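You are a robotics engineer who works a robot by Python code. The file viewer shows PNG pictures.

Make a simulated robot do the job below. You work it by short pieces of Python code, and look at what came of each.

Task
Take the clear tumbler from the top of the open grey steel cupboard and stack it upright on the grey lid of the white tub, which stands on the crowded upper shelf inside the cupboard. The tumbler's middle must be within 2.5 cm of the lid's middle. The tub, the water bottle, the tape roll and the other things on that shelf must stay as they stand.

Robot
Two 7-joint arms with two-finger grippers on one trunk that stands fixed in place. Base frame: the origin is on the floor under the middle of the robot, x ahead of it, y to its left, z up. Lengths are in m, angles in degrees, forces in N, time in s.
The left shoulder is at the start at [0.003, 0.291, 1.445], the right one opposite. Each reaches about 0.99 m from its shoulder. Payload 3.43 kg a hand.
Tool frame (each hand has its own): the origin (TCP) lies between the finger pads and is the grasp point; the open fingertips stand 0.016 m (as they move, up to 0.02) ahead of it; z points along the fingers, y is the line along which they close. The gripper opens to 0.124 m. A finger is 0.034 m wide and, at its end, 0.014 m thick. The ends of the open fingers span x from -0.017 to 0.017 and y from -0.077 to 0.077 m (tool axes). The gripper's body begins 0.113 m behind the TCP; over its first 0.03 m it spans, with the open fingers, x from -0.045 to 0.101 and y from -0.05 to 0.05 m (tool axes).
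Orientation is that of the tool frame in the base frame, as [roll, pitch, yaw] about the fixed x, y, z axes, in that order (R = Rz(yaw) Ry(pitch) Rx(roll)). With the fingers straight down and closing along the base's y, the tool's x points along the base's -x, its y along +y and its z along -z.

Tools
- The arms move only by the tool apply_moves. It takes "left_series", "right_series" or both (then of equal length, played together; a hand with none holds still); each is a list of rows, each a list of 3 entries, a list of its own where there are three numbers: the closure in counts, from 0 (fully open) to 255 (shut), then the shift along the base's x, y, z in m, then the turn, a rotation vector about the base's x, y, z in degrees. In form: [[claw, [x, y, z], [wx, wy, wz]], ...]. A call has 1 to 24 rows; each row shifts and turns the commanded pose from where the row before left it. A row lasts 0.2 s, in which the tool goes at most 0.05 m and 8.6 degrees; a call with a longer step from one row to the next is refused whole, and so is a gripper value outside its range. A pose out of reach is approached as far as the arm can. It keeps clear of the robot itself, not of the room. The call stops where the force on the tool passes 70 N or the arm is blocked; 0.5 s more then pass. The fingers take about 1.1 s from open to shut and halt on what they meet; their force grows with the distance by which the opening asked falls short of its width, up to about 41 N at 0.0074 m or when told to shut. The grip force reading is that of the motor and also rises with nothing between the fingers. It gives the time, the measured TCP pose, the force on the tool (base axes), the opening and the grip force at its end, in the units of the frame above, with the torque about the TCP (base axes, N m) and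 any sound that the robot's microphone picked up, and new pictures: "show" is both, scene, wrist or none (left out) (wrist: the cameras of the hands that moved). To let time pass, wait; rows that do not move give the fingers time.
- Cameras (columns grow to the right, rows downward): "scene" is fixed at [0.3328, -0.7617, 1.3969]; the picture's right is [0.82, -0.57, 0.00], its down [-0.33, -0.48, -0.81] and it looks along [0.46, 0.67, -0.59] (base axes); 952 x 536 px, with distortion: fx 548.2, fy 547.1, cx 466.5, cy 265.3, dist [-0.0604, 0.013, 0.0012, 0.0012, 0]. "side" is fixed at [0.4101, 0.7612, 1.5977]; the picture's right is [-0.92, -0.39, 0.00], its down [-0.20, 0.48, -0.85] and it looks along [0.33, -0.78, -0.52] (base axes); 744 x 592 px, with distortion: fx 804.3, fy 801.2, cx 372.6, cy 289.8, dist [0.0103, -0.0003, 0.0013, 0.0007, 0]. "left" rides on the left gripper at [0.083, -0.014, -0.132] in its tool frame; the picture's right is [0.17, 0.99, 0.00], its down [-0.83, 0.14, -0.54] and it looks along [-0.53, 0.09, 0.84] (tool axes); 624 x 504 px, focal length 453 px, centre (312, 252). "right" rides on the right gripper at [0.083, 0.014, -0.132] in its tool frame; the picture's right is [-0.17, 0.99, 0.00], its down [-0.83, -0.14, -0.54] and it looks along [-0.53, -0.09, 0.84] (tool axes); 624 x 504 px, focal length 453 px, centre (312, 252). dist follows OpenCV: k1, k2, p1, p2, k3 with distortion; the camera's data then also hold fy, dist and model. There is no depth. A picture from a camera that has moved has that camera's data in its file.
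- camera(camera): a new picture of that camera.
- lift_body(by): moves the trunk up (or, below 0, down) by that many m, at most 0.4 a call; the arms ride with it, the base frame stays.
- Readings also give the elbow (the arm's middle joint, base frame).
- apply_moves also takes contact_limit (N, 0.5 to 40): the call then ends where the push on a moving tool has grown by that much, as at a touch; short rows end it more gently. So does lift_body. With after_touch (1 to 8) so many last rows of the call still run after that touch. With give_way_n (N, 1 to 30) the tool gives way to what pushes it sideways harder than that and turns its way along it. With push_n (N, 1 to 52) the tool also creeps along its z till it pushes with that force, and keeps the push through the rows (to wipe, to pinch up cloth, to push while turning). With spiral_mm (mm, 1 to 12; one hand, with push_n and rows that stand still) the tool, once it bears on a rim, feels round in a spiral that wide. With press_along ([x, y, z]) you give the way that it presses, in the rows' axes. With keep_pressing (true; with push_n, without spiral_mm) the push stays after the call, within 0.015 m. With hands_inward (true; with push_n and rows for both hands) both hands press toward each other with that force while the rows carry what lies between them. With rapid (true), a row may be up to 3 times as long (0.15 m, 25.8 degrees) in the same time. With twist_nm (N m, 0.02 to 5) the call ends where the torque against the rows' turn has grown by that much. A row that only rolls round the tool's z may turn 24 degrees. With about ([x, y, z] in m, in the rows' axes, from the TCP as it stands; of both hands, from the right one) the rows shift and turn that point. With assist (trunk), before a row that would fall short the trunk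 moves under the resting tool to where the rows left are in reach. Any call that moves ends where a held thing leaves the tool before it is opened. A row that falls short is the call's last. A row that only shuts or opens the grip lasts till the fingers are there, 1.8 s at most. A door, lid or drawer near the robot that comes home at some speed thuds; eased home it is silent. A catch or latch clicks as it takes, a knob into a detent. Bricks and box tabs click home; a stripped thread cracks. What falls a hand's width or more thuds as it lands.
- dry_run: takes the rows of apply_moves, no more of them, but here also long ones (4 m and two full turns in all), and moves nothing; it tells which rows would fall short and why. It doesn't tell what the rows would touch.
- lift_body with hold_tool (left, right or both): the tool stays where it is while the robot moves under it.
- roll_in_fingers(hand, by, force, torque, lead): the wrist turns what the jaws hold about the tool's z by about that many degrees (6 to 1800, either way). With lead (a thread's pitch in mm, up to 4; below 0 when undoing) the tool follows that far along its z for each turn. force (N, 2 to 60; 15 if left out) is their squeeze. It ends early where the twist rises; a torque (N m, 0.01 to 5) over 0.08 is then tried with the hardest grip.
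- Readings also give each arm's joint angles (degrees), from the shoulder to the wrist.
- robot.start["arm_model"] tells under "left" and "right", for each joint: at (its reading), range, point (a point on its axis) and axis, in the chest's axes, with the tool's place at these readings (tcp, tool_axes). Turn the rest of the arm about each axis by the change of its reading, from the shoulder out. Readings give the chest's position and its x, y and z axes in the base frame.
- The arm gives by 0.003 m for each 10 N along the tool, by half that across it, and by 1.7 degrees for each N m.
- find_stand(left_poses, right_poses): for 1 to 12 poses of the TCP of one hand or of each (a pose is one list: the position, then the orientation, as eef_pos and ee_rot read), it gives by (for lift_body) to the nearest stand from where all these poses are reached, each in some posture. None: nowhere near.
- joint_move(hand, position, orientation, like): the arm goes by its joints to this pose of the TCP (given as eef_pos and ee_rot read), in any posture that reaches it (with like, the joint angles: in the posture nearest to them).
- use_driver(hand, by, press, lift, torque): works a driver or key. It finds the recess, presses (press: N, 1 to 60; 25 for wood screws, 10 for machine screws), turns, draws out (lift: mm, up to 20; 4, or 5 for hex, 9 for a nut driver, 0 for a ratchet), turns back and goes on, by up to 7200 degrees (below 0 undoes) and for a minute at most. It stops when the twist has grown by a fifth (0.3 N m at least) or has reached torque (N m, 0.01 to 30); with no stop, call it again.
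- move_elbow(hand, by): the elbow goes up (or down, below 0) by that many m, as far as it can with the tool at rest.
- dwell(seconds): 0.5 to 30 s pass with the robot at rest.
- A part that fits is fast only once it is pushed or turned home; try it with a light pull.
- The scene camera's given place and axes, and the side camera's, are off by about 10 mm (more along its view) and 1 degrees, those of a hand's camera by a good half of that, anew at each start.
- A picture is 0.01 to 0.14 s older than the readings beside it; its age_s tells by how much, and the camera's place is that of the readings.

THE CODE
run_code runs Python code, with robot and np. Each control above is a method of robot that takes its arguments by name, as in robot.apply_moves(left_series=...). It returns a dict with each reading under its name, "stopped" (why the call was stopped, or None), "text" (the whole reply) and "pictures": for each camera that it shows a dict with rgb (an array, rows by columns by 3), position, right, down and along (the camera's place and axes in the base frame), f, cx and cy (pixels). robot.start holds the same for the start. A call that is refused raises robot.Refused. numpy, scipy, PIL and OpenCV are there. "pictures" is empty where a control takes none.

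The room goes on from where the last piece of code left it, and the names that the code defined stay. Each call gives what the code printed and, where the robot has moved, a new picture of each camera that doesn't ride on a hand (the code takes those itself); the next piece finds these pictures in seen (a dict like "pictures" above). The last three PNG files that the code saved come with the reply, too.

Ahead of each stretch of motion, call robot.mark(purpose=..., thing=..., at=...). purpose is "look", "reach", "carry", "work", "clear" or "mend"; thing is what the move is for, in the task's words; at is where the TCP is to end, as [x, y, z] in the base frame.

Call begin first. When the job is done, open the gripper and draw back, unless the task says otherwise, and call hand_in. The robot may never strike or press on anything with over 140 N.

Request:
begin()

```text
The code runs in /workdir/runs/start0.
time_s: 0.0
left_eef_pos: [0.5467, 0.097, 1.1293]
left_ee_rot: [-180.0, 0.0, -179.9]
left_contact_force: [0.2, -0.9, -0.2]
left_torque: [0.01, -0.01, 0.0]
left_grip_width: 0.124
left_finger_force: 0.1
left_joint angles: [102.5, 9.6, -99.2, 74.0, -83.6, 7.7, 154.4]
left_elbow: [0.3861, 0.3226, 1.4839]
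right_eef_pos: [0.5991, -0.3777, 1.0784]
right_ee_rot: [180.0, 0.0, 180.0]
right_contact_force: [-0.6, 0.8, -0.7]
right_torque: [0.01, 0.01, -0.02]
right_grip_width: 0.1243
right_finger_force: 0.0
right_joint angles: [95.7, -16.6, 97.1, 61.2, 83.2, 2.7, -134.8]
right_elbow: [0.3807, -0.2093, 1.4349]
trunk travel left (down, up): [-0.591, 0.0]
chest position: [-0.0165, -0.0004, 1.4479]
chest axes: [[0.9932, -0.0002, -0.1162], [0.0002, 1.0, 0.0], [0.1162, 0.0, 0.9932]]
at 0 s; pictures: scene, side
```

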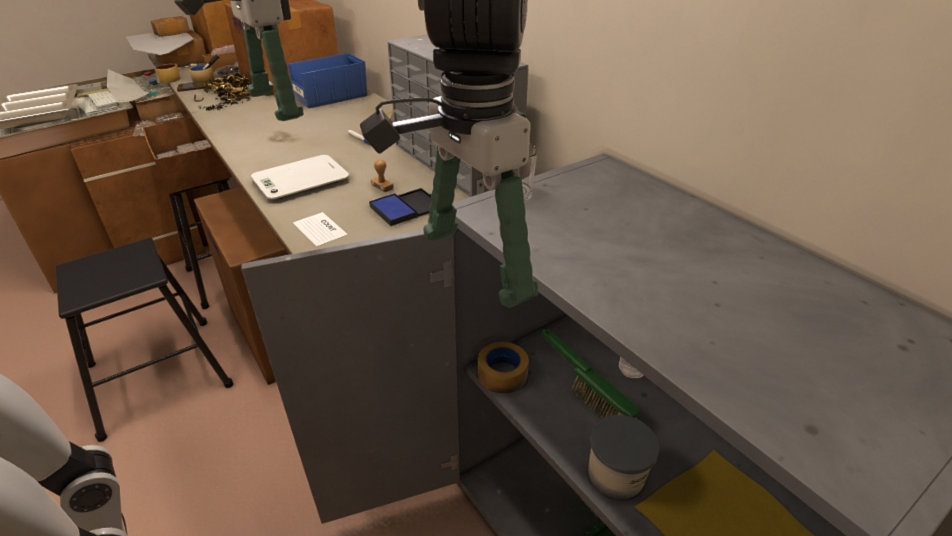

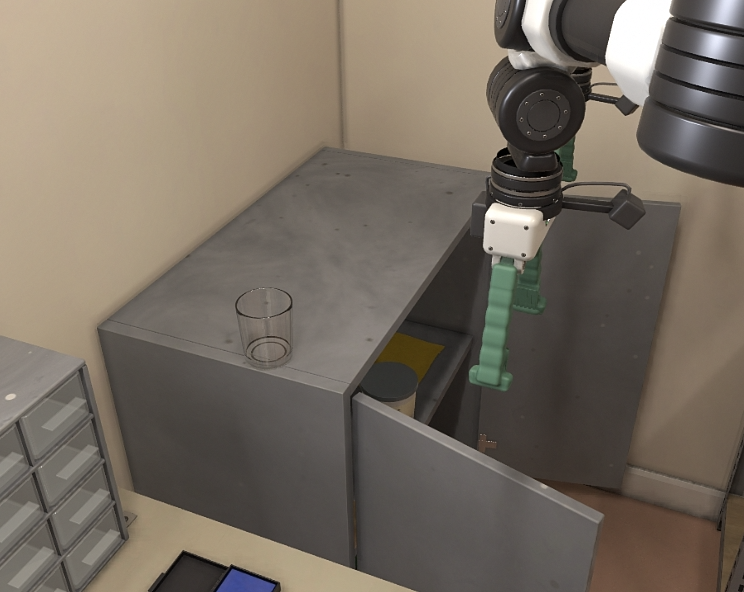

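```python
from PIL import Image
import json
print(robot.start.keys())
print(robot.start['arm_model'])
pics={}
for c in ['scene','side','left','right']:
    r=robot.camera(camera=c)
    p=r['pictures'][c]
    pics[c]=p
    print(c,{k:v for k,v in p.items() if k!='rgb'})
Image.fromarray(pics['left']['rgb']).resize((1248,1008),Image.LANCZOS).save('l0.png')
Image.fromarray(pics['right']['rgb']).resize((1248,1008),Image.LANCZOS).save('r0.png')
```

```text
dict_keys(['stopped', 'text', 'time_s', 'left_eef_pos', 'left_ee_rot', 'left_contact_force', 'left_torque', 'left_grip_width', 'left_finger_force', 'left_joint angles', 'left_elbow', 'right_eef_pos', 'right_ee_rot', 'right_contact_force', 'right_torque', 'right_grip_width', 'right_finger_force', 'right_joint angles', 'right_elbow', 'trunk travel left (down, up)', 'chest position', 'chest axes', 'pictures', 'arm_model'])
{'left': {'at': [102.45, 9.56, -99.19, 73.98, -83.65, 7.75, 154.37], 'range': [[-66.0, 170.0], [-23.0, 147.0], [-147.0, 147.0], [2.0, 144.0], [-84.0, 84.0], [-115.0, 115.0], [-172.0, 172.0]], 'point': [[0.02, 0.2161, 0.0], [0.02, 0.291, 0.0], [0.1312, 0.3101, 0.0245], [0.3968, 0.3236, 0.078], [0.5492, 0.0928, 0.0698], [0.5682, 0.0974, -0.008], [0.5746, 0.0974, -0.0626]], 'axis': [[0.0, -1.0, 0.0], [-0.2156, 0.0, 0.9765], [-0.9629, -0.1661, -0.2127], [0.187, 0.1575, -0.9697], [-0.8718, -0.4283, -0.2377], [-0.4293, 0.9018, -0.0504], [-0.1162, 0.0002, 0.9932]], 'slides': [False, False, False, False, False, False, False], 'tcp': [0.5967, 0.0974, -0.2514], 'tool_axes': [[-0.9932, 0.0003, -0.1162], [0.0003, 1.0, -0.0001], [0.1162, -0.0002, -0.9932]]}, 'right': {'at': [95.69, -16.59, 97.05, 61.23, 83.15, 2.72, -134.84], 'range': [[-66.0, 170.0], [-23.0, 147.0], [-147.0, 147.0], [2.0, 144.0], [-84.0, 84.0], [-115.0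, 115.0], [-172.0, 172.0]], 'point': [[0.02, -0.216, 0.0], [0.02, -0.291, 0.0], [0.1301, -0.258, 0.011], [0.3964, -0.2116, 0.0336], [0.6158, -0.3803, 0.0276], [0.6277, -0.3776, -0.0517], [0.6341, -0.3776, -0.1064]], 'axis': [[0.0, -1.0, 0.0], [0.0992, 0.0, -0.9951], [0.9536, 0.2855, 0.0951], [0.0635, 0.1177, -0.991], [0.6943, 0.7081, 0.1286], [-0.7042, 0.7053, -0.0817], [0.1154, 0.0002, -0.9933]], 'slides': [False, False, False, False, False, False, False], 'tcp': [0.656, -0.3776, -0.2951], 'tool_axes': [[-0.9933, 0.0002, -0.1154], [0.0002, 1.0, 0.0002], [0.1154, 0.0002, -0.9933]]}}
scene {'position': array([ 0.3328, -0.7617,  1.3969]), 'right': array([ 0.8208, -0.5712,  0.    ]), 'down': array([-0.3347, -0.4809, -0.8103]), 'along': array([ 0.4629,  0.6651, -0.5859]), 'f': 548.2, 'cx': 466.5, 'cy': 265.3, 'fy': 547.1, 'dist': array([-0.0604,  0.013 ,  0.0012,  0.0012,  0.    ]), 'model': 'radial', 'age_s': 0.076}
side {'position': array([0.4101, 0.7612, 1.5977]), 'right': array([-0.9209, -0.3899,  0.    ]), 'down': array([-0.2039,  0.4816, -0.8524]), 'along': array([ 0.3323, -0.7849, -0.523 ]), 'f': 804.3, 'cx': 372.6, 'cy': 289.8, 'fy': 801.2, 'dist': array([ 0.0103, -0.0003,  0.0013,  0.0007,  0.    ]), 'model': 'radial', 'age_s': 0.079}
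left {'position': array([0.4626, 0.0834, 1.2609]), 'right': array([-1.648e-01,  9.864e-01, -3.000e-04]), 'down': array([0.8299, 0.1388, 0.5405]), 'along': array([ 0.5331,  0.0889, -0.8414]), 'f': 453.2, 'cx': 312.0, 'cy': 252.0, 'age_s': 0.103}
right {'position': array([ 0.5175, -0.3617,  1.2094]), 'right': array([1.653e-01, 9.862e-01, 9.000e-04]), 'down': array([ 0.8314, -0.1398,  0.5379]), 'along': array([ 0.5306, -0.0881, -0.8431]), 'f': 453.2, 'cx': 312.0, 'cy': 252.0, 'age_s': 0.092}
at 0 s; pictures: l0.png, r0.png
```

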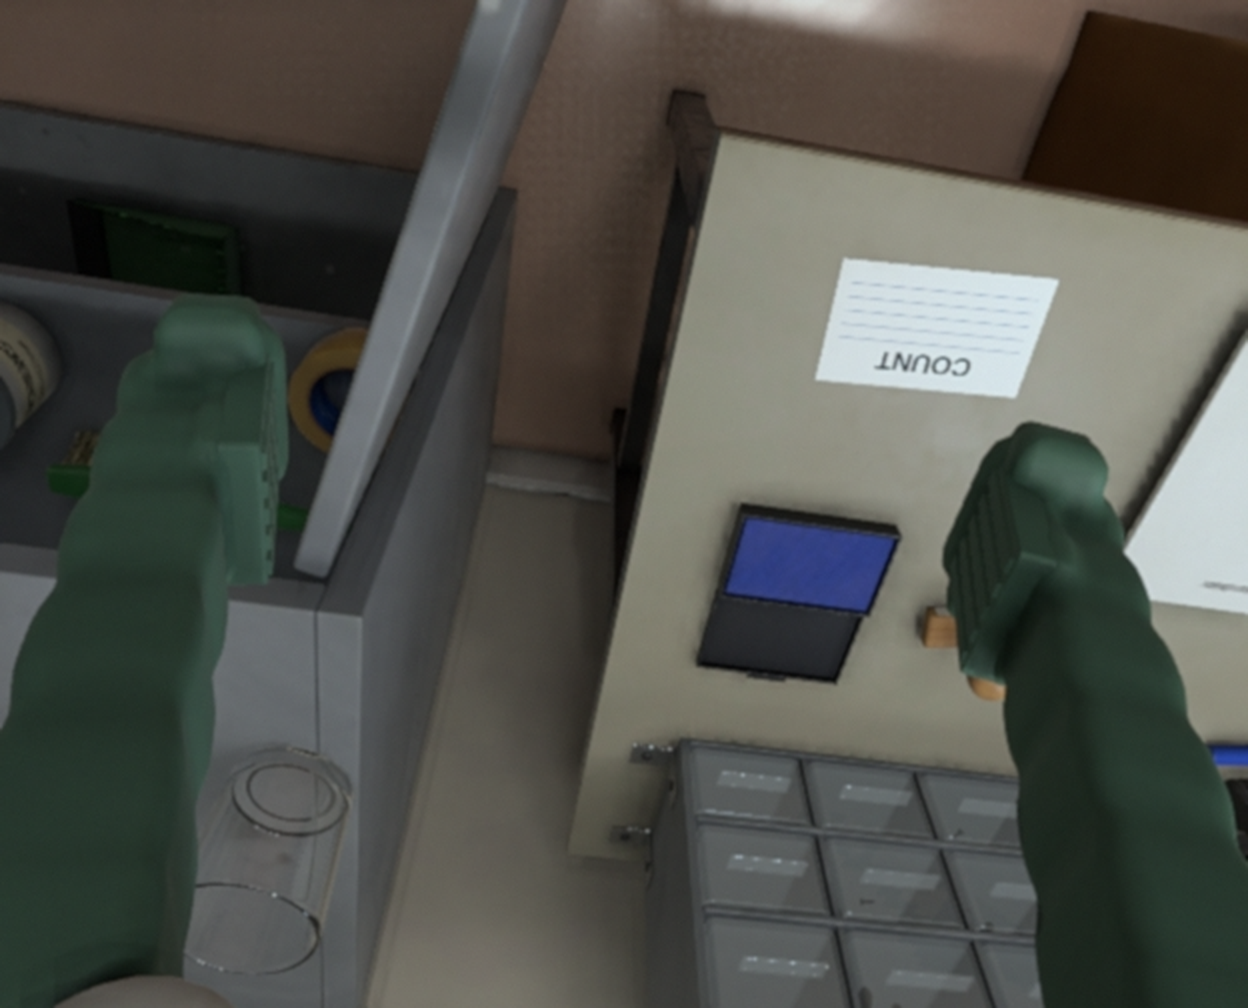

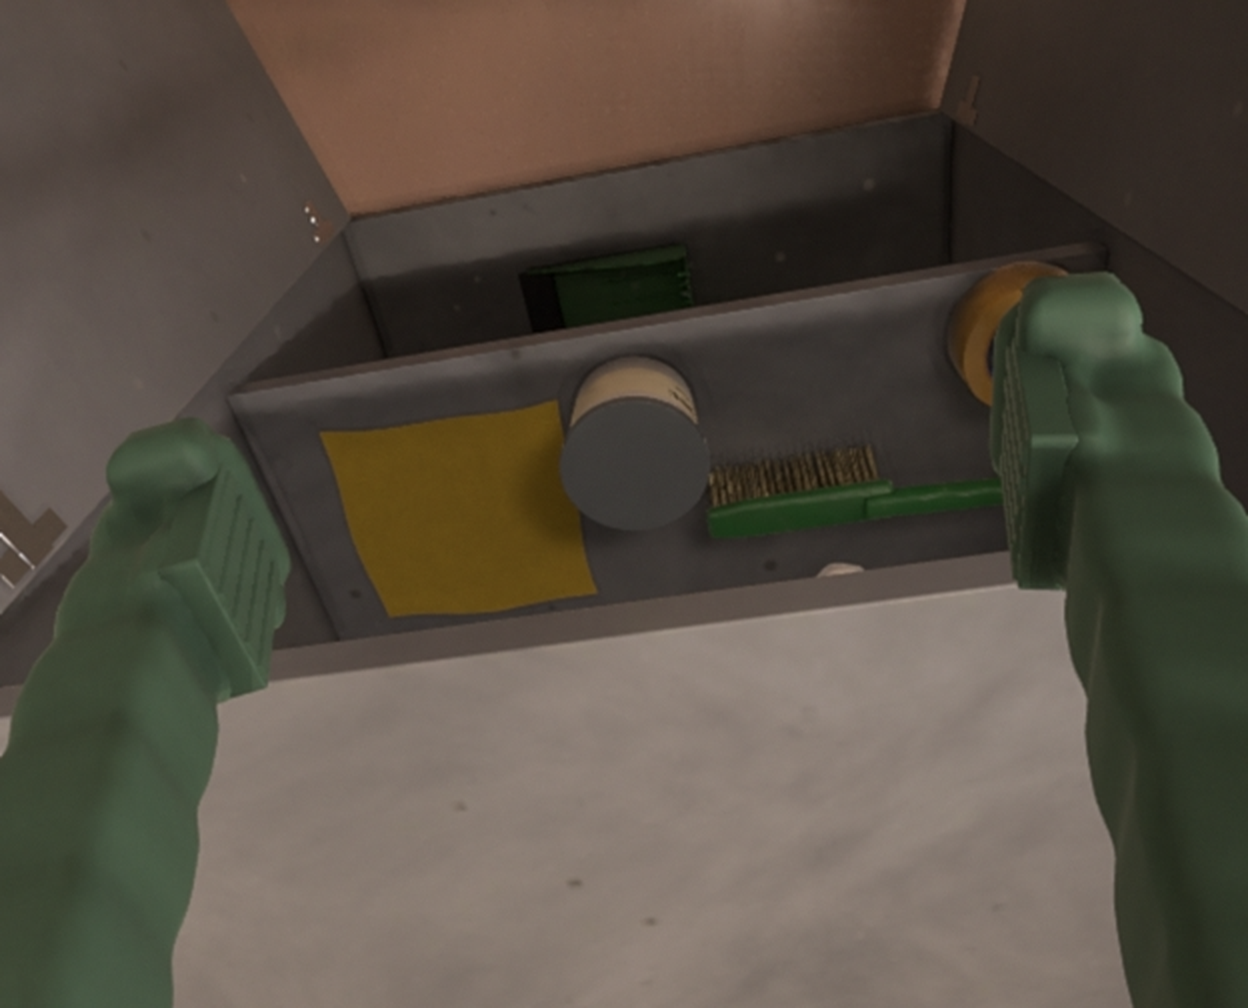

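```python
import cv2
def crop(p,box,s,name,gamma=1.0,grid=True):
    from PIL import ImageDraw
    a=p['rgb'] if isinstance(p,dict) else p
    a=(255*(a/255.0)**gamma).astype(np.uint8)
    x0,y0,x1,y1=box
    im=Image.fromarray(a).crop(box).resize(((x1-x0)*s,(y1-y0)*s),Image.BICUBIC)
    if grid:
        d=ImageDraw.Draw(im)
        st=20 if s>=4 else 50
        for x in range((x0//st+1)*st,x1,st):
            d.line([((x-x0+.5)*s,0),((x-x0+.5)*s,8)],fill=(255,255,0)); d.text(((x-x0+.5)*s+2,8),str(x),fill=(255,255,0))
        for y in range((y0//st+1)*st,y1,st):
            d.line([(0,(y-y0+.5)*s),(8,(y-y0+.5)*s)],fill=(255,255,0)); d.text((10,(y-y0+.5)*s-4),str(y),fill=(255,255,0))
    im.save(name)
crop(pics['scene'],(420,120,720,536),3,'a.png',0.7)
crop(pics['side'],(200,260,480,480),5,'b.png',0.8)
crop(pics['scene'],(440,130,620,260),7,'c.png',0.9)
```

```text
at 0 s; pictures: a.png, b.png, c.png
```

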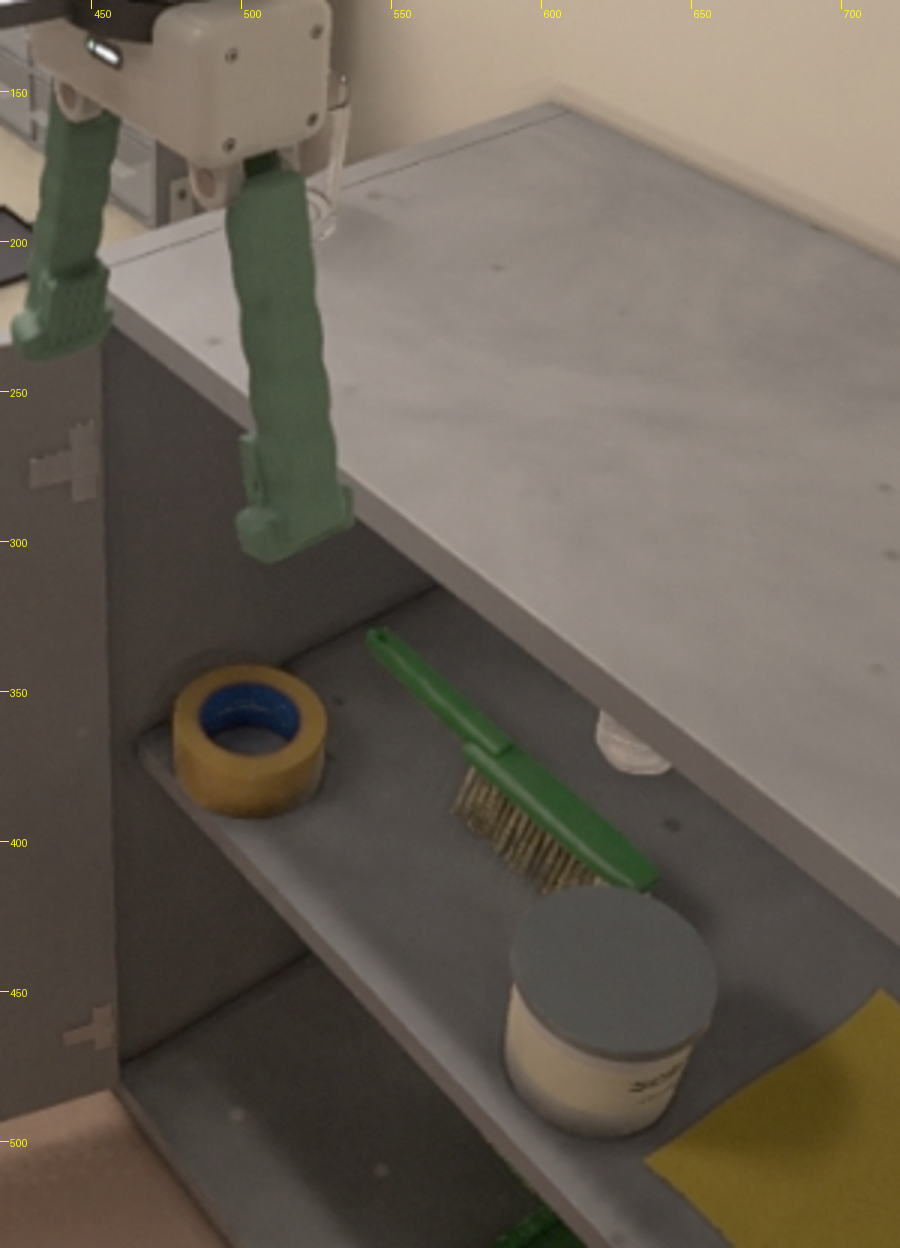

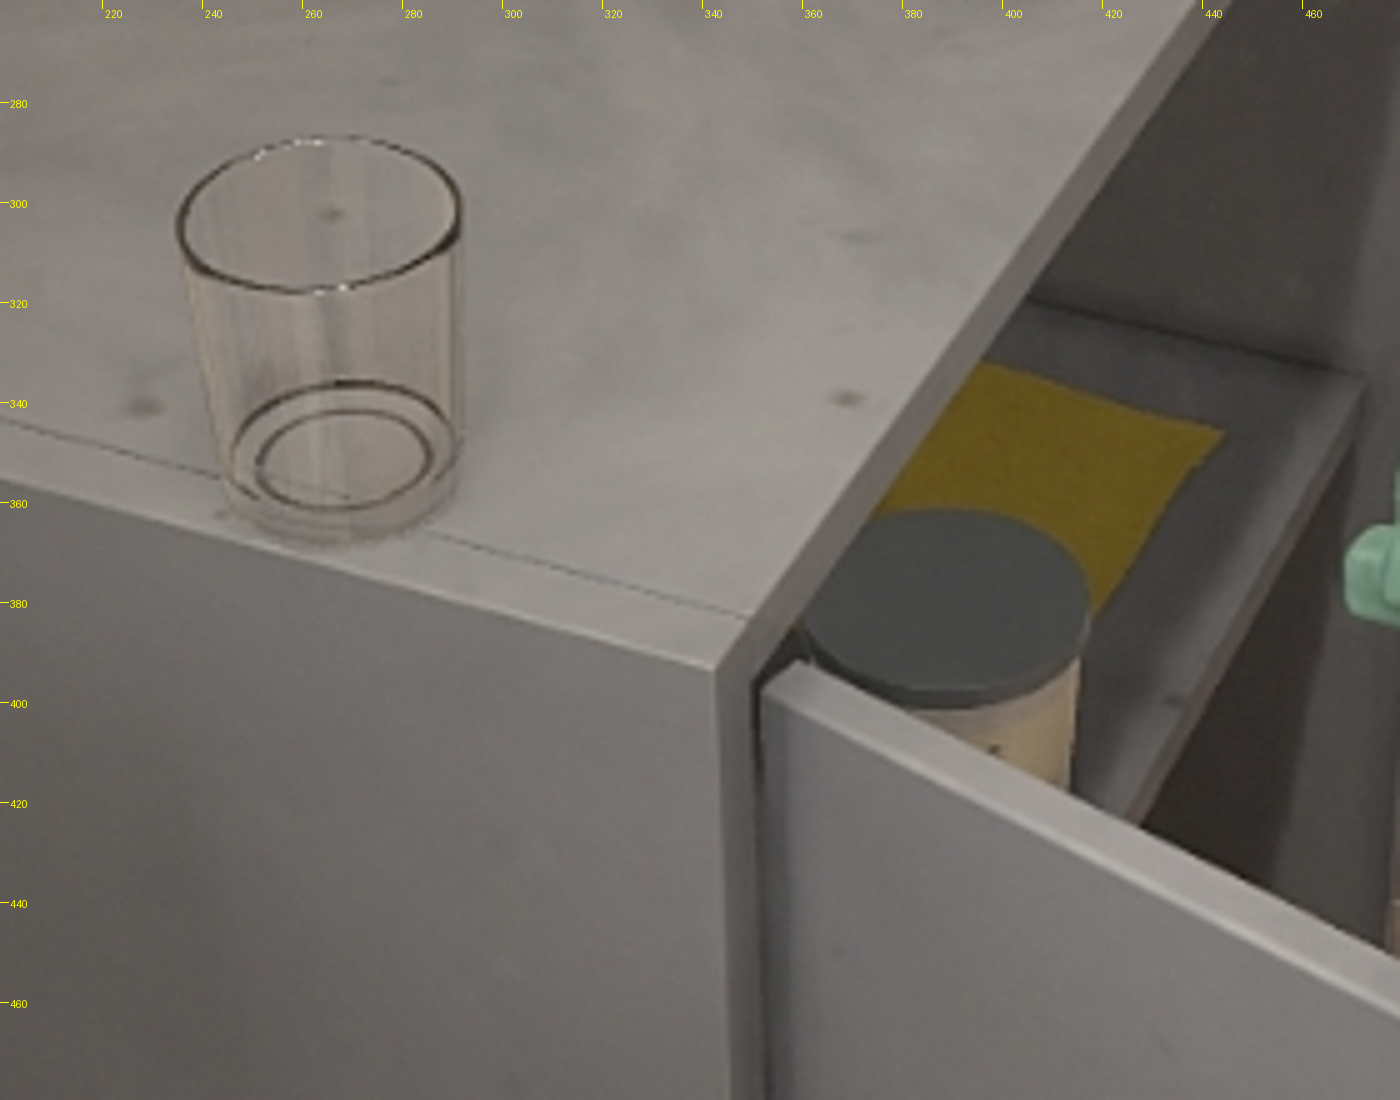

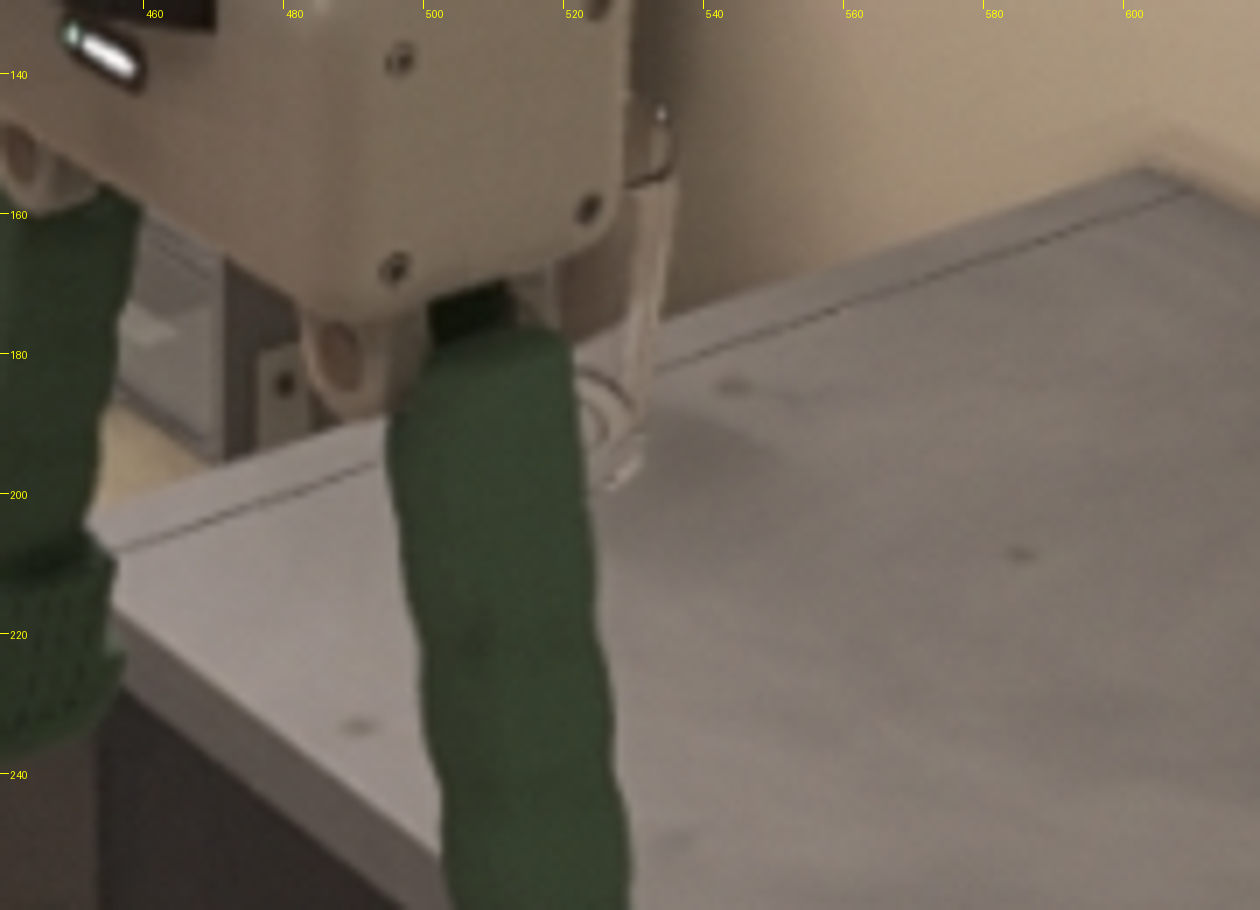

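```python
crop(pics['scene'],(660,220,952,536),4,'a.png',0.9)
crop(pics['side'],(290,130,500,300),6,'b.png',0.9)
crop(pics['left'],(60,260,220,504),5,'c.png',0.8)
```

```text
at 0 s; pictures: a.png, b.png, c.png
```

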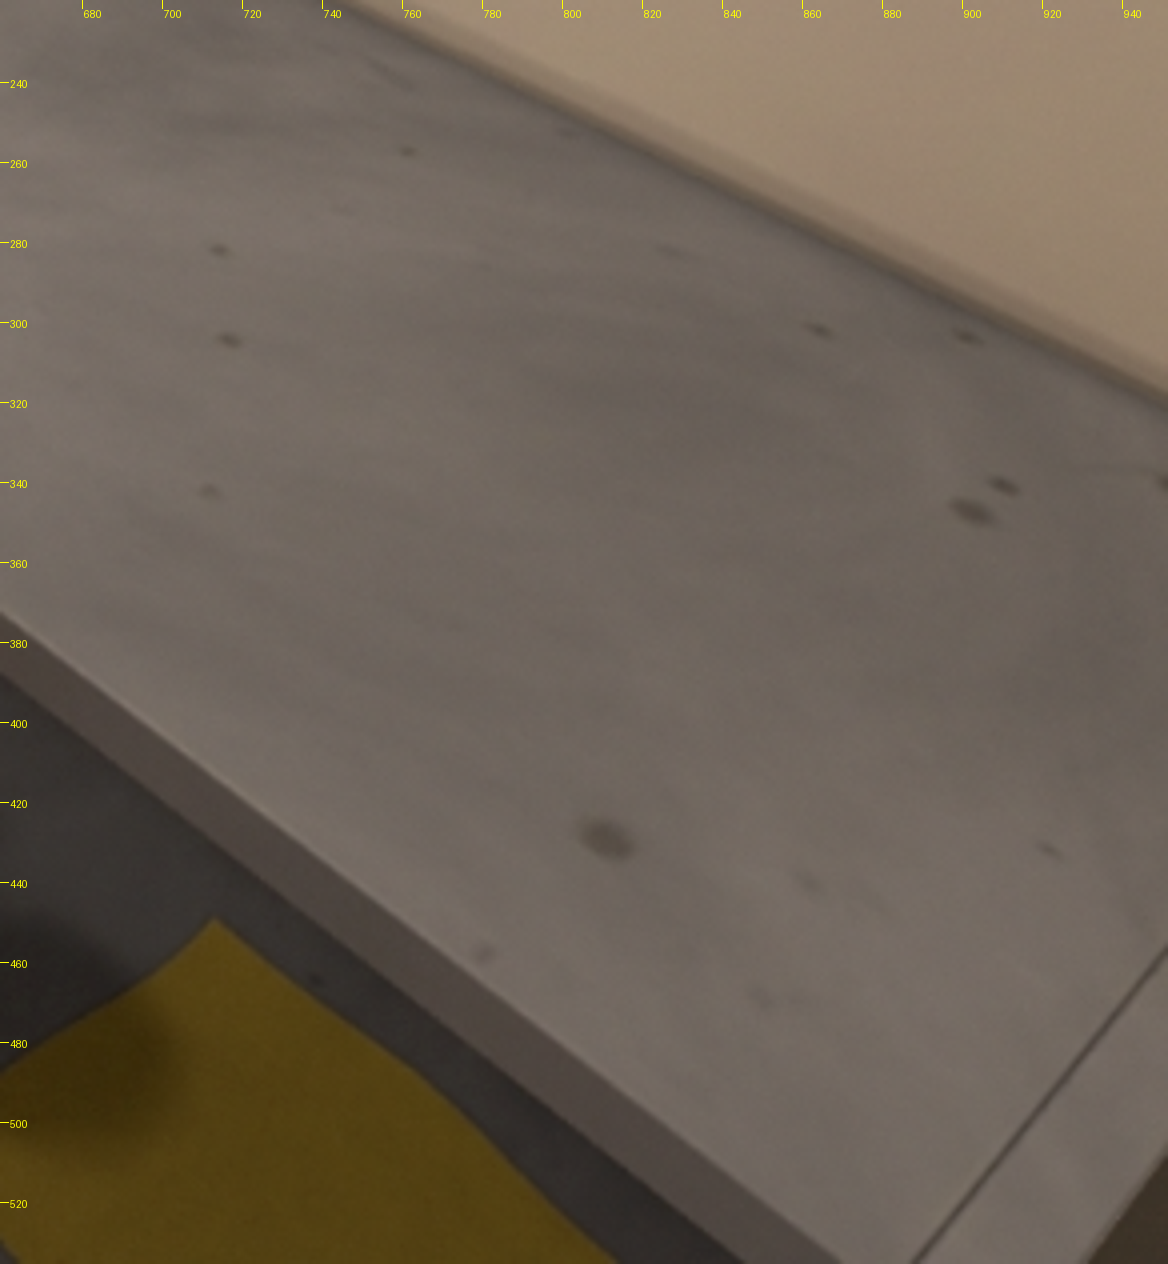

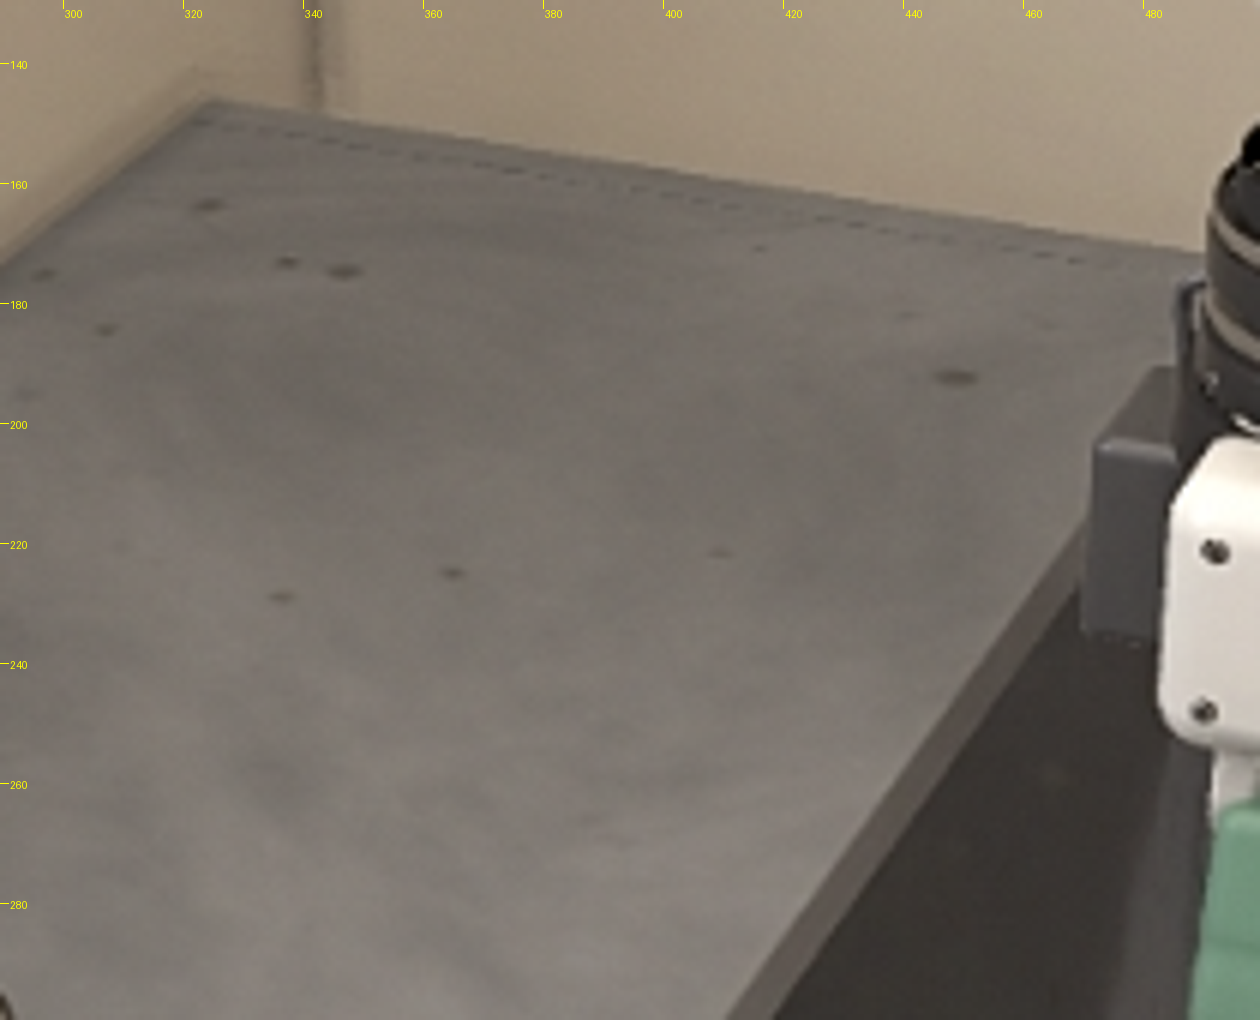

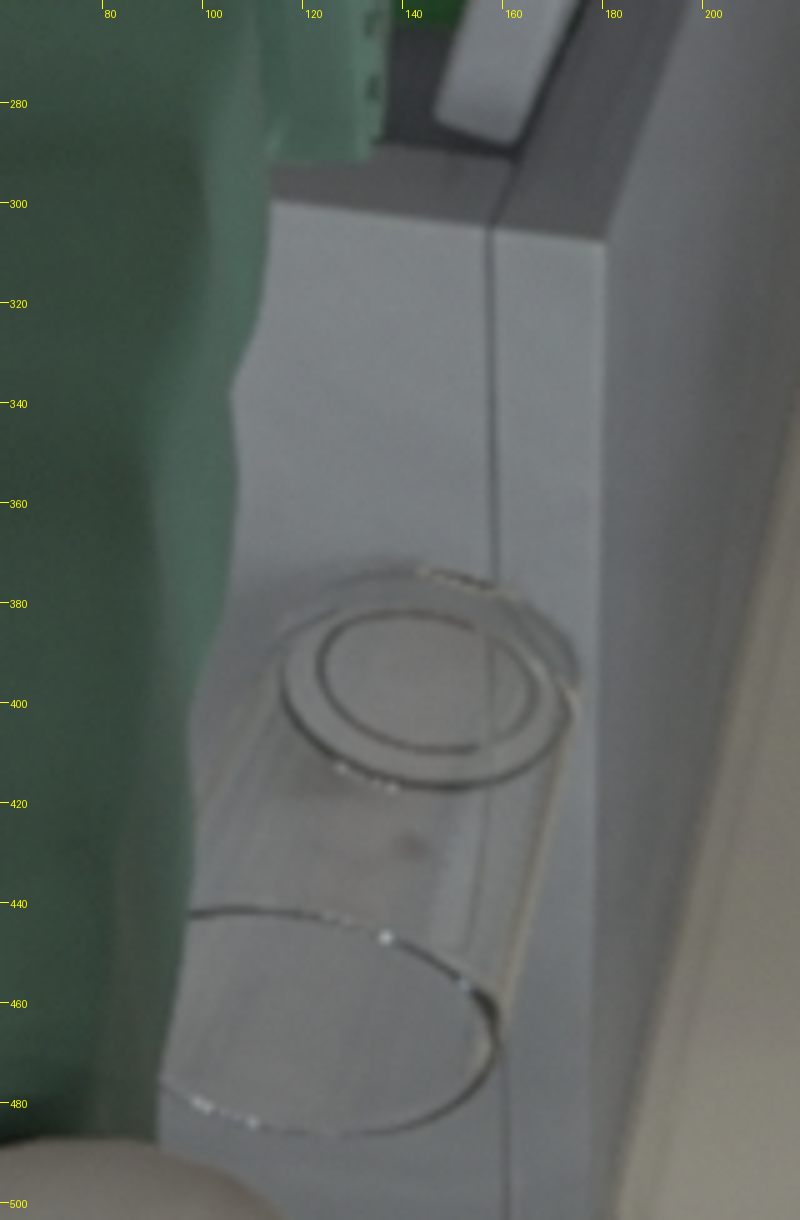

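```python
crop(pics['right'],(100,90,400,340),4,'a.png',0.7)
crop(pics['scene'],(220,140,470,300),5,'b.png',0.9)
crop(pics['side'],(440,160,744,592),3,'c.png',0.8)
```

```text
at 0 s; pictures: a.png, b.png, c.png
```

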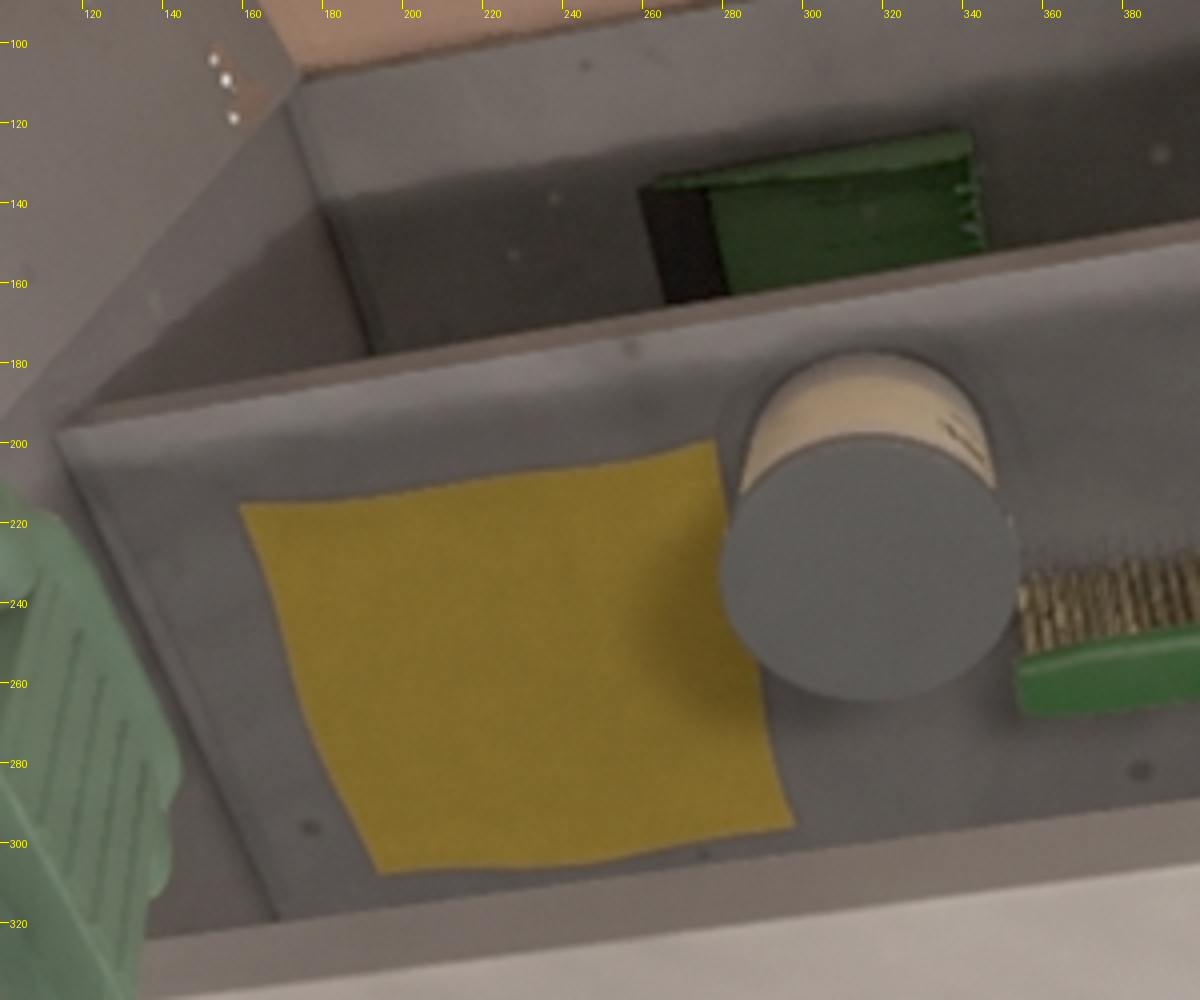

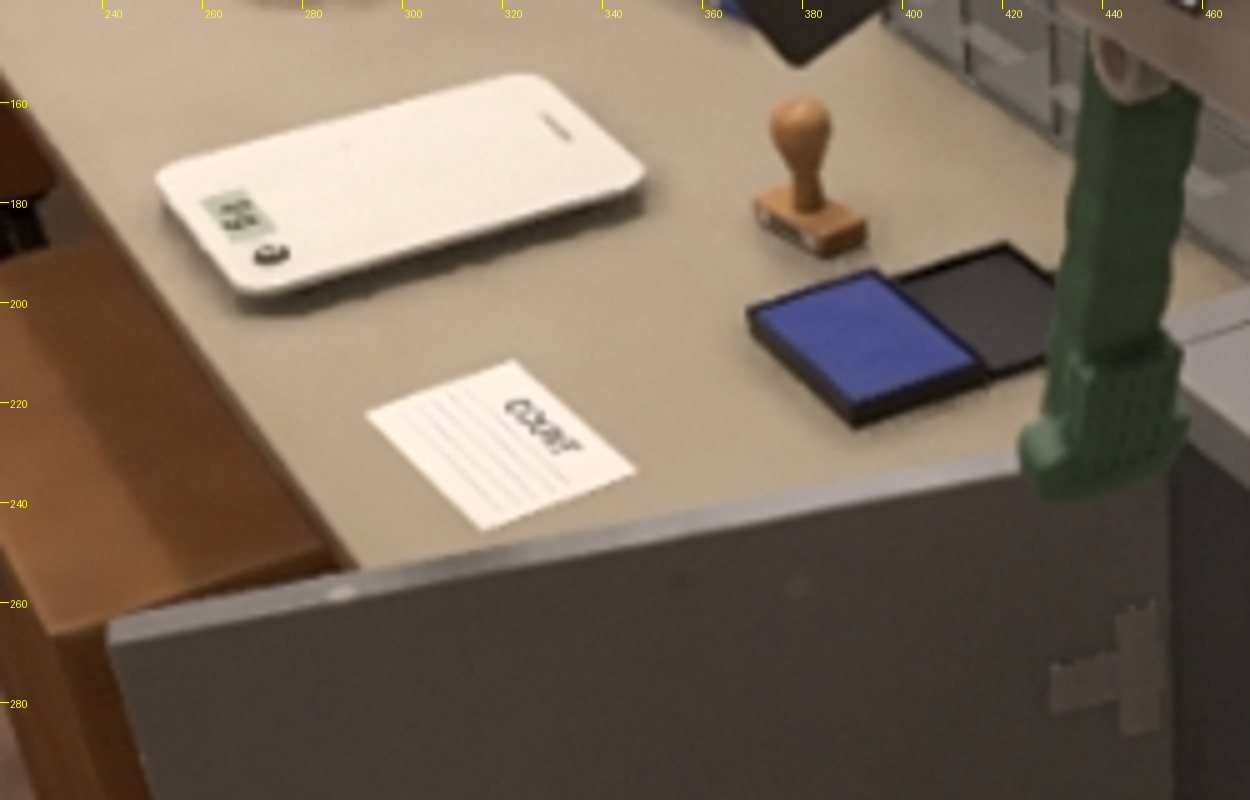

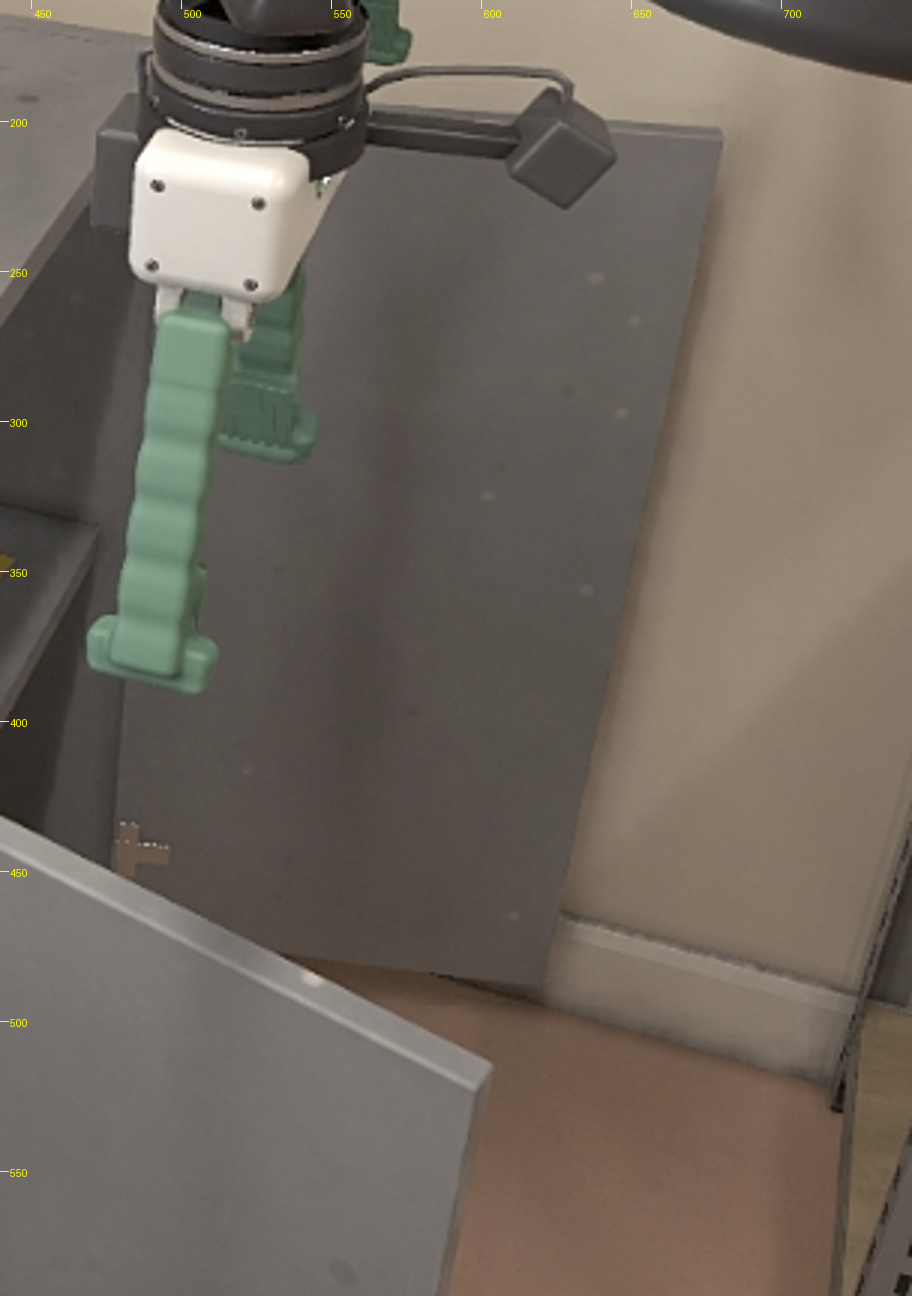

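```python
from scipy.spatial.transform import Rotation as Rot
from scipy.optimize import least_squares
def cam(p,d=None):
    R=np.array([p['right'],p['down'],p['along']],float)
    U,_,Vt=np.linalg.svd(R);R=U@Vt
    c=np.array(p['position'],float)
    if d is not None:
        c=c+R.T@d[:3]; R=Rot.from_rotvec(d[3:]).as_matrix()@R
    K=np.array([[p['f'],0,p['cx']],[0,p.get('fy',p['f']),p['cy']],[0,0,1.]])
    return dict(R=R,c=c,K=K,dist=np.array(p.get('dist',np.zeros(5)),float))
def proj(C,X):
    X=np.atleast_2d(X).astype(float); Y=(X-C['c'])@C['R'].T
    x=Y[:,0]/Y[:,2];y=Y[:,1]/Y[:,2];k1,k2,p1,p2,k3=C['dist'];r2=x*x+y*y
    f=1+k1*r2+k2*r2**2+k3*r2**3
    xd=x*f+2*p1*x*y+p2*(r2+2*x*x);yd=y*f+p1*(r2+2*y*y)+2*p2*x*y
    return np.c_[C['K'][0,0]*xd+C['K'][0,2],C['K'][1,1]*yd+C['K'][1,2]]-0.5
def ray(C,uv):
    n=cv2.undistortPoints(np.array([[uv]],float)+0.5,C['K'],C['dist'])[0,0]
    d=C['R'].T@np.array([n[0],n[1],1]);return d/np.linalg.norm(d)
def onz(C,uv,z):
    d=ray(C,uv);return C['c']+d*(z-C['c'][2])/d[2]
def tri(Cs,o):
    A=np.zeros((3,3));b=np.zeros(3)
    for k,uv in o.items():
        d=ray(Cs[k],uv);M=np.eye(3)-np.outer(d,d);A+=M;b+=M@Cs[k]['c']
    return np.linalg.solve(A,b)
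obs={
'FL':dict(side=(342.4,393),left=(180.5,307.5)),
'BL':dict(scene=(603,153.5),side=(97.5,328)),
'sA':dict(scene=(490.7,233.2),side=(368.8,339.2)),
'sB':dict(scene=(544.3,184.5),side=(228.5,340.7),left=(141.7,428.7)),
'sC':dict(scene=(585.2,208.7),side=(266,302.3)),
'sD':dict(scene=(714.2,281.8),side=(336.3,228.8),right=(324.7,460.2)),
'sE':dict(scene=(716.8,304.4),side=(364.8,224.9),right=(287.2,441)),
'sF':dict(scene=(711.8,342.1),side=(409.6,221.5),right=(230,402.6)),
'sG':dict(scene=(811,429.3),side=(448.8,192.3)),
'sH':dict(scene=(902.3,347.3),side=(346.7,174.7)),
'sI':dict(scene=(910.2,340.8),side=(337.5,173.3)),
'sJ':dict(scene=(864.3,302),side=(307.2,184.3)),
'sK':dict(scene=(901,303.6),side=(296.8,175)),
'cl1':dict(side=(444.5,345.7),right=(159.3,215.5)),
'cl2':dict(scene=(634.5,506.3),right=(278.2,199)),
'cl3':dict(scene=(713,448.7),right=(298,296)),
'shS':dict(scene=(643.7,394.2),right=(384.7,282)),
'shS2':dict(scene=(738.3,464.3),right=(275.5,303)),
'shS3':dict(side=(434.5,399.5),right=(257,176.3),scene=(625,533)),
'shR':dict(side=(472,334.3),right=(113.7,197.5)),
'lid':dict(scene=(624.3,442.3),side=(388.5,379),right=(317,232)),
'doorS':dict(scene=(288,258),side=(543.7,486),left=(244.5,1.5)),
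'doorT':dict(scene=(242,268.2),side=(603.7,515.5)),
'c1':dict(scene=(292.5,222.3),left=(528.8,139.5)),
'c2':dict(scene=(322.3,211.3),left=(508,198.3)),
'c3':dict(scene=(347,233.3),left=(407.8,189.6)),
'c4':dict(scene=(316.3,245.7),left=(421.8,128.5)),
'b1':dict(scene=(499,491),right=(434.2,91.7)),
'b2':dict(scene=(546.7,509.7),right=(389.6,127.8)),
}
C0={k:cam(pics[k]) for k in pics}
names=list(obs);cn=['scene','side','left','right']
X0=np.array([tri(C0,obs[n]) for n in names])
topn=['FL','BL']+['s'+c for c in 'ABCDEFGHIJK']; shn=['shS','shS2','shS3','shR']
def res(v):
    Cs={k:cam(pics[k],v[6*i:6*i+6]) for i,k in enumerate(cn)}
    X=v[24:].reshape(-1,3);r=[]
    for n,x in zip(names,X):
        for k,uv in obs[n].items(): r+=list((proj(Cs[k],x)[0]-uv)/0.6)
    for i,k in enumerate(cn):
        s=1 if i<2 else 0.55
        r+=list(v[6*i:6*i+3]/(s*np.array([.006,.006,.01])))+list(v[6*i+3:6*i+6]/(s*np.radians(.6)))
    for g in (topn,shn,['c1','c2','c3','c4']):
        z=np.array([X[names.index(n),2] for n in g]);r+=list((z-z.mean())/0.0007)
    return np.array(r)
s=least_squares(res,np.r_[np.zeros(24),X0.ravel()],loss='soft_l1')
D={k:s.x[6*i:6*i+6] for i,k in enumerate(cn)}
C={k:cam(pics[k],D[k]) for k in cn}
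for k in cn: print(k,np.round(D[k][:3]*1000,1),np.round(np.degrees(D[k][3:]),2))
X=s.x[24:].reshape(-1,3)
for n,x,x0 in zip(names,X,X0): print(n,x.round(4),x0.round(3),[np.round(proj(C[k],x)[0]-uv,1).tolist() for k,uv in obs[n].items()])
```

```text
scene [-1.3 -1.4 -3.8] [-0.29  1.18  0.01]
side [ 2.8 -0.  -1.1] [ 0.51  0.42 -0.37]
left [-0.2  1.5 -1.9] [ 0.06 -0.06  0.05]
right [ 0.2 -0.8 10.2] [ 0.75  0.37 -0.24]
FL [7.823e-01 2.000e-04 9.023e-01] [0.772 0.002 0.915] [[0.1, 0.3], [-0.1, 0.2]]
BL [ 1.195  -0.0012  0.9016] [ 1.207 -0.025  0.896] [[-0.4, -0.4], [-0.0, -0.7]]
sA [ 0.7993 -0.1287  0.9023] [ 0.805 -0.152  0.902] [[-0.0, 0.1], [-0.0, -0.0]]
sB [ 0.9899 -0.0455  0.9027] [ 0.999 -0.059  0.897] [[0.2, 0.4], [-0.1, 0.1], [0.1, -0.1]]
sC [ 0.9903 -0.1589  0.9023] [ 0.996 -0.182  0.902] [[0.2, -0.1], [0.1, 0.2]]
sD [ 0.9946 -0.4303  0.9023] [ 0.995 -0.439  0.905] [[0.2, 0.1], [0.1, -0.1], [0.2, -0.1]]
sE [ 0.9523 -0.4649  0.9023] [ 0.953 -0.474  0.905] [[0.0, -0.1], [-0.1, -0.2], [0.0, -0.2]]
sF [ 0.88   -0.509   0.9024] [ 0.88  -0.518  0.906] [[-0.1, 0.1], [-0.4, -0.2], [-0.1, -0.1]]
sG [ 0.8526 -0.6603  0.9022] [ 0.849 -0.675  0.912] [[-0.1, 0.1], [-0.1, -0.3]]
sH [ 1.0793 -0.661   0.9023] [ 1.078 -0.679  0.91 ] [[0.0, -0.1], [0.1, 0.1]]
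sI [ 1.1013 -0.6617  0.9022] [ 1.1  -0.68  0.91] [[-0.0, 0.0], [-0.0, -0.2]]
sJ [ 1.1346 -0.5857  0.9023] [ 1.135 -0.605  0.909] [[0.1, -0.1], [0.1, 0.2]]
sK [ 1.176  -0.6189  0.9023] [ 1.177 -0.639  0.909] [[0.1, -0.2], [0.1, 0.4]]
cl1 [ 0.8582 -0.6976  0.4914] [ 0.836 -0.676  0.53 ] [[-0.3, -0.2], [-0.0, -0.2]]
cl2 [ 0.8648 -0.4829  0.489 ] [ 0.887 -0.488  0.447] [[-0.3, 0.2], [-0.0, 0.3]]
cl3 [ 1.0797 -0.4888  0.4928] [ 1.13  -0.494  0.43 ] [[-0.0, 0.0], [0.0, 0.0]]
shS [ 1.0771 -0.315   0.4897] [ 1.142 -0.302  0.409] [[-0.1, 0.2], [0.0, 0.2]]
shS2 [ 1.0922 -0.5379  0.4896] [ 1.142 -0.547  0.429] [[-0.0, -0.1], [-0.1, 0.0]]
shS3 [ 0.8153 -0.5082  0.4895] [ 0.811 -0.518  0.498] [[0.2, -0.4], [0.3, -0.4], [0.4, -0.1]]
shR [ 0.8119 -0.7647  0.4898] [ 0.789 -0.735  0.536] [[-0.1, 0.8], [-0.2, 0.1]]
lid [ 0.8844 -0.4185  0.5878] [ 0.881 -0.428  0.595] [[-0.1, -0.1], [0.3, 0.4], [-0.2, 0.5]]
doorS [0.4971 0.0382 0.8764] [0.502 0.028 0.873] [[0.2, -0.1], [0.0, 0.0], [0.0, -0.1]]
doorT [0.4228 0.0559 0.875 ] [0.43  0.035 0.872] [[-0.0, 0.0], [-0.0, -0.0]]
c1 [0.5925 0.3582 0.7561] [0.611 0.371 0.727] [[0.2, -0.2], [0.0, -0.1]]
c2 [0.6674 0.3644 0.7562] [0.691 0.381 0.724] [[-0.1, 0.2], [0.0, 0.1]]
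c3 [0.6764 0.2388 0.7563] [0.697 0.246 0.73 ] [[0.2, 0.2], [0.1, -0.0]]
c4 [0.6009 0.2332 0.756 ] [0.618 0.239 0.731] [[-0.4, -0.2], [-0.1, 0.1]]
b1 [ 0.8461 -0.1215  0.0762] [ 0.867 -0.109  0.017] [[-0.1, 0.0], [-0.0, 0.1]]
b2 [ 0.9151 -0.2343  0.0776] [ 0.945 -0.224  0.002] [[0.0, -0.0], [0.0, -0.0]]
at 0 s; pictures: none, as the robot has not moved
```

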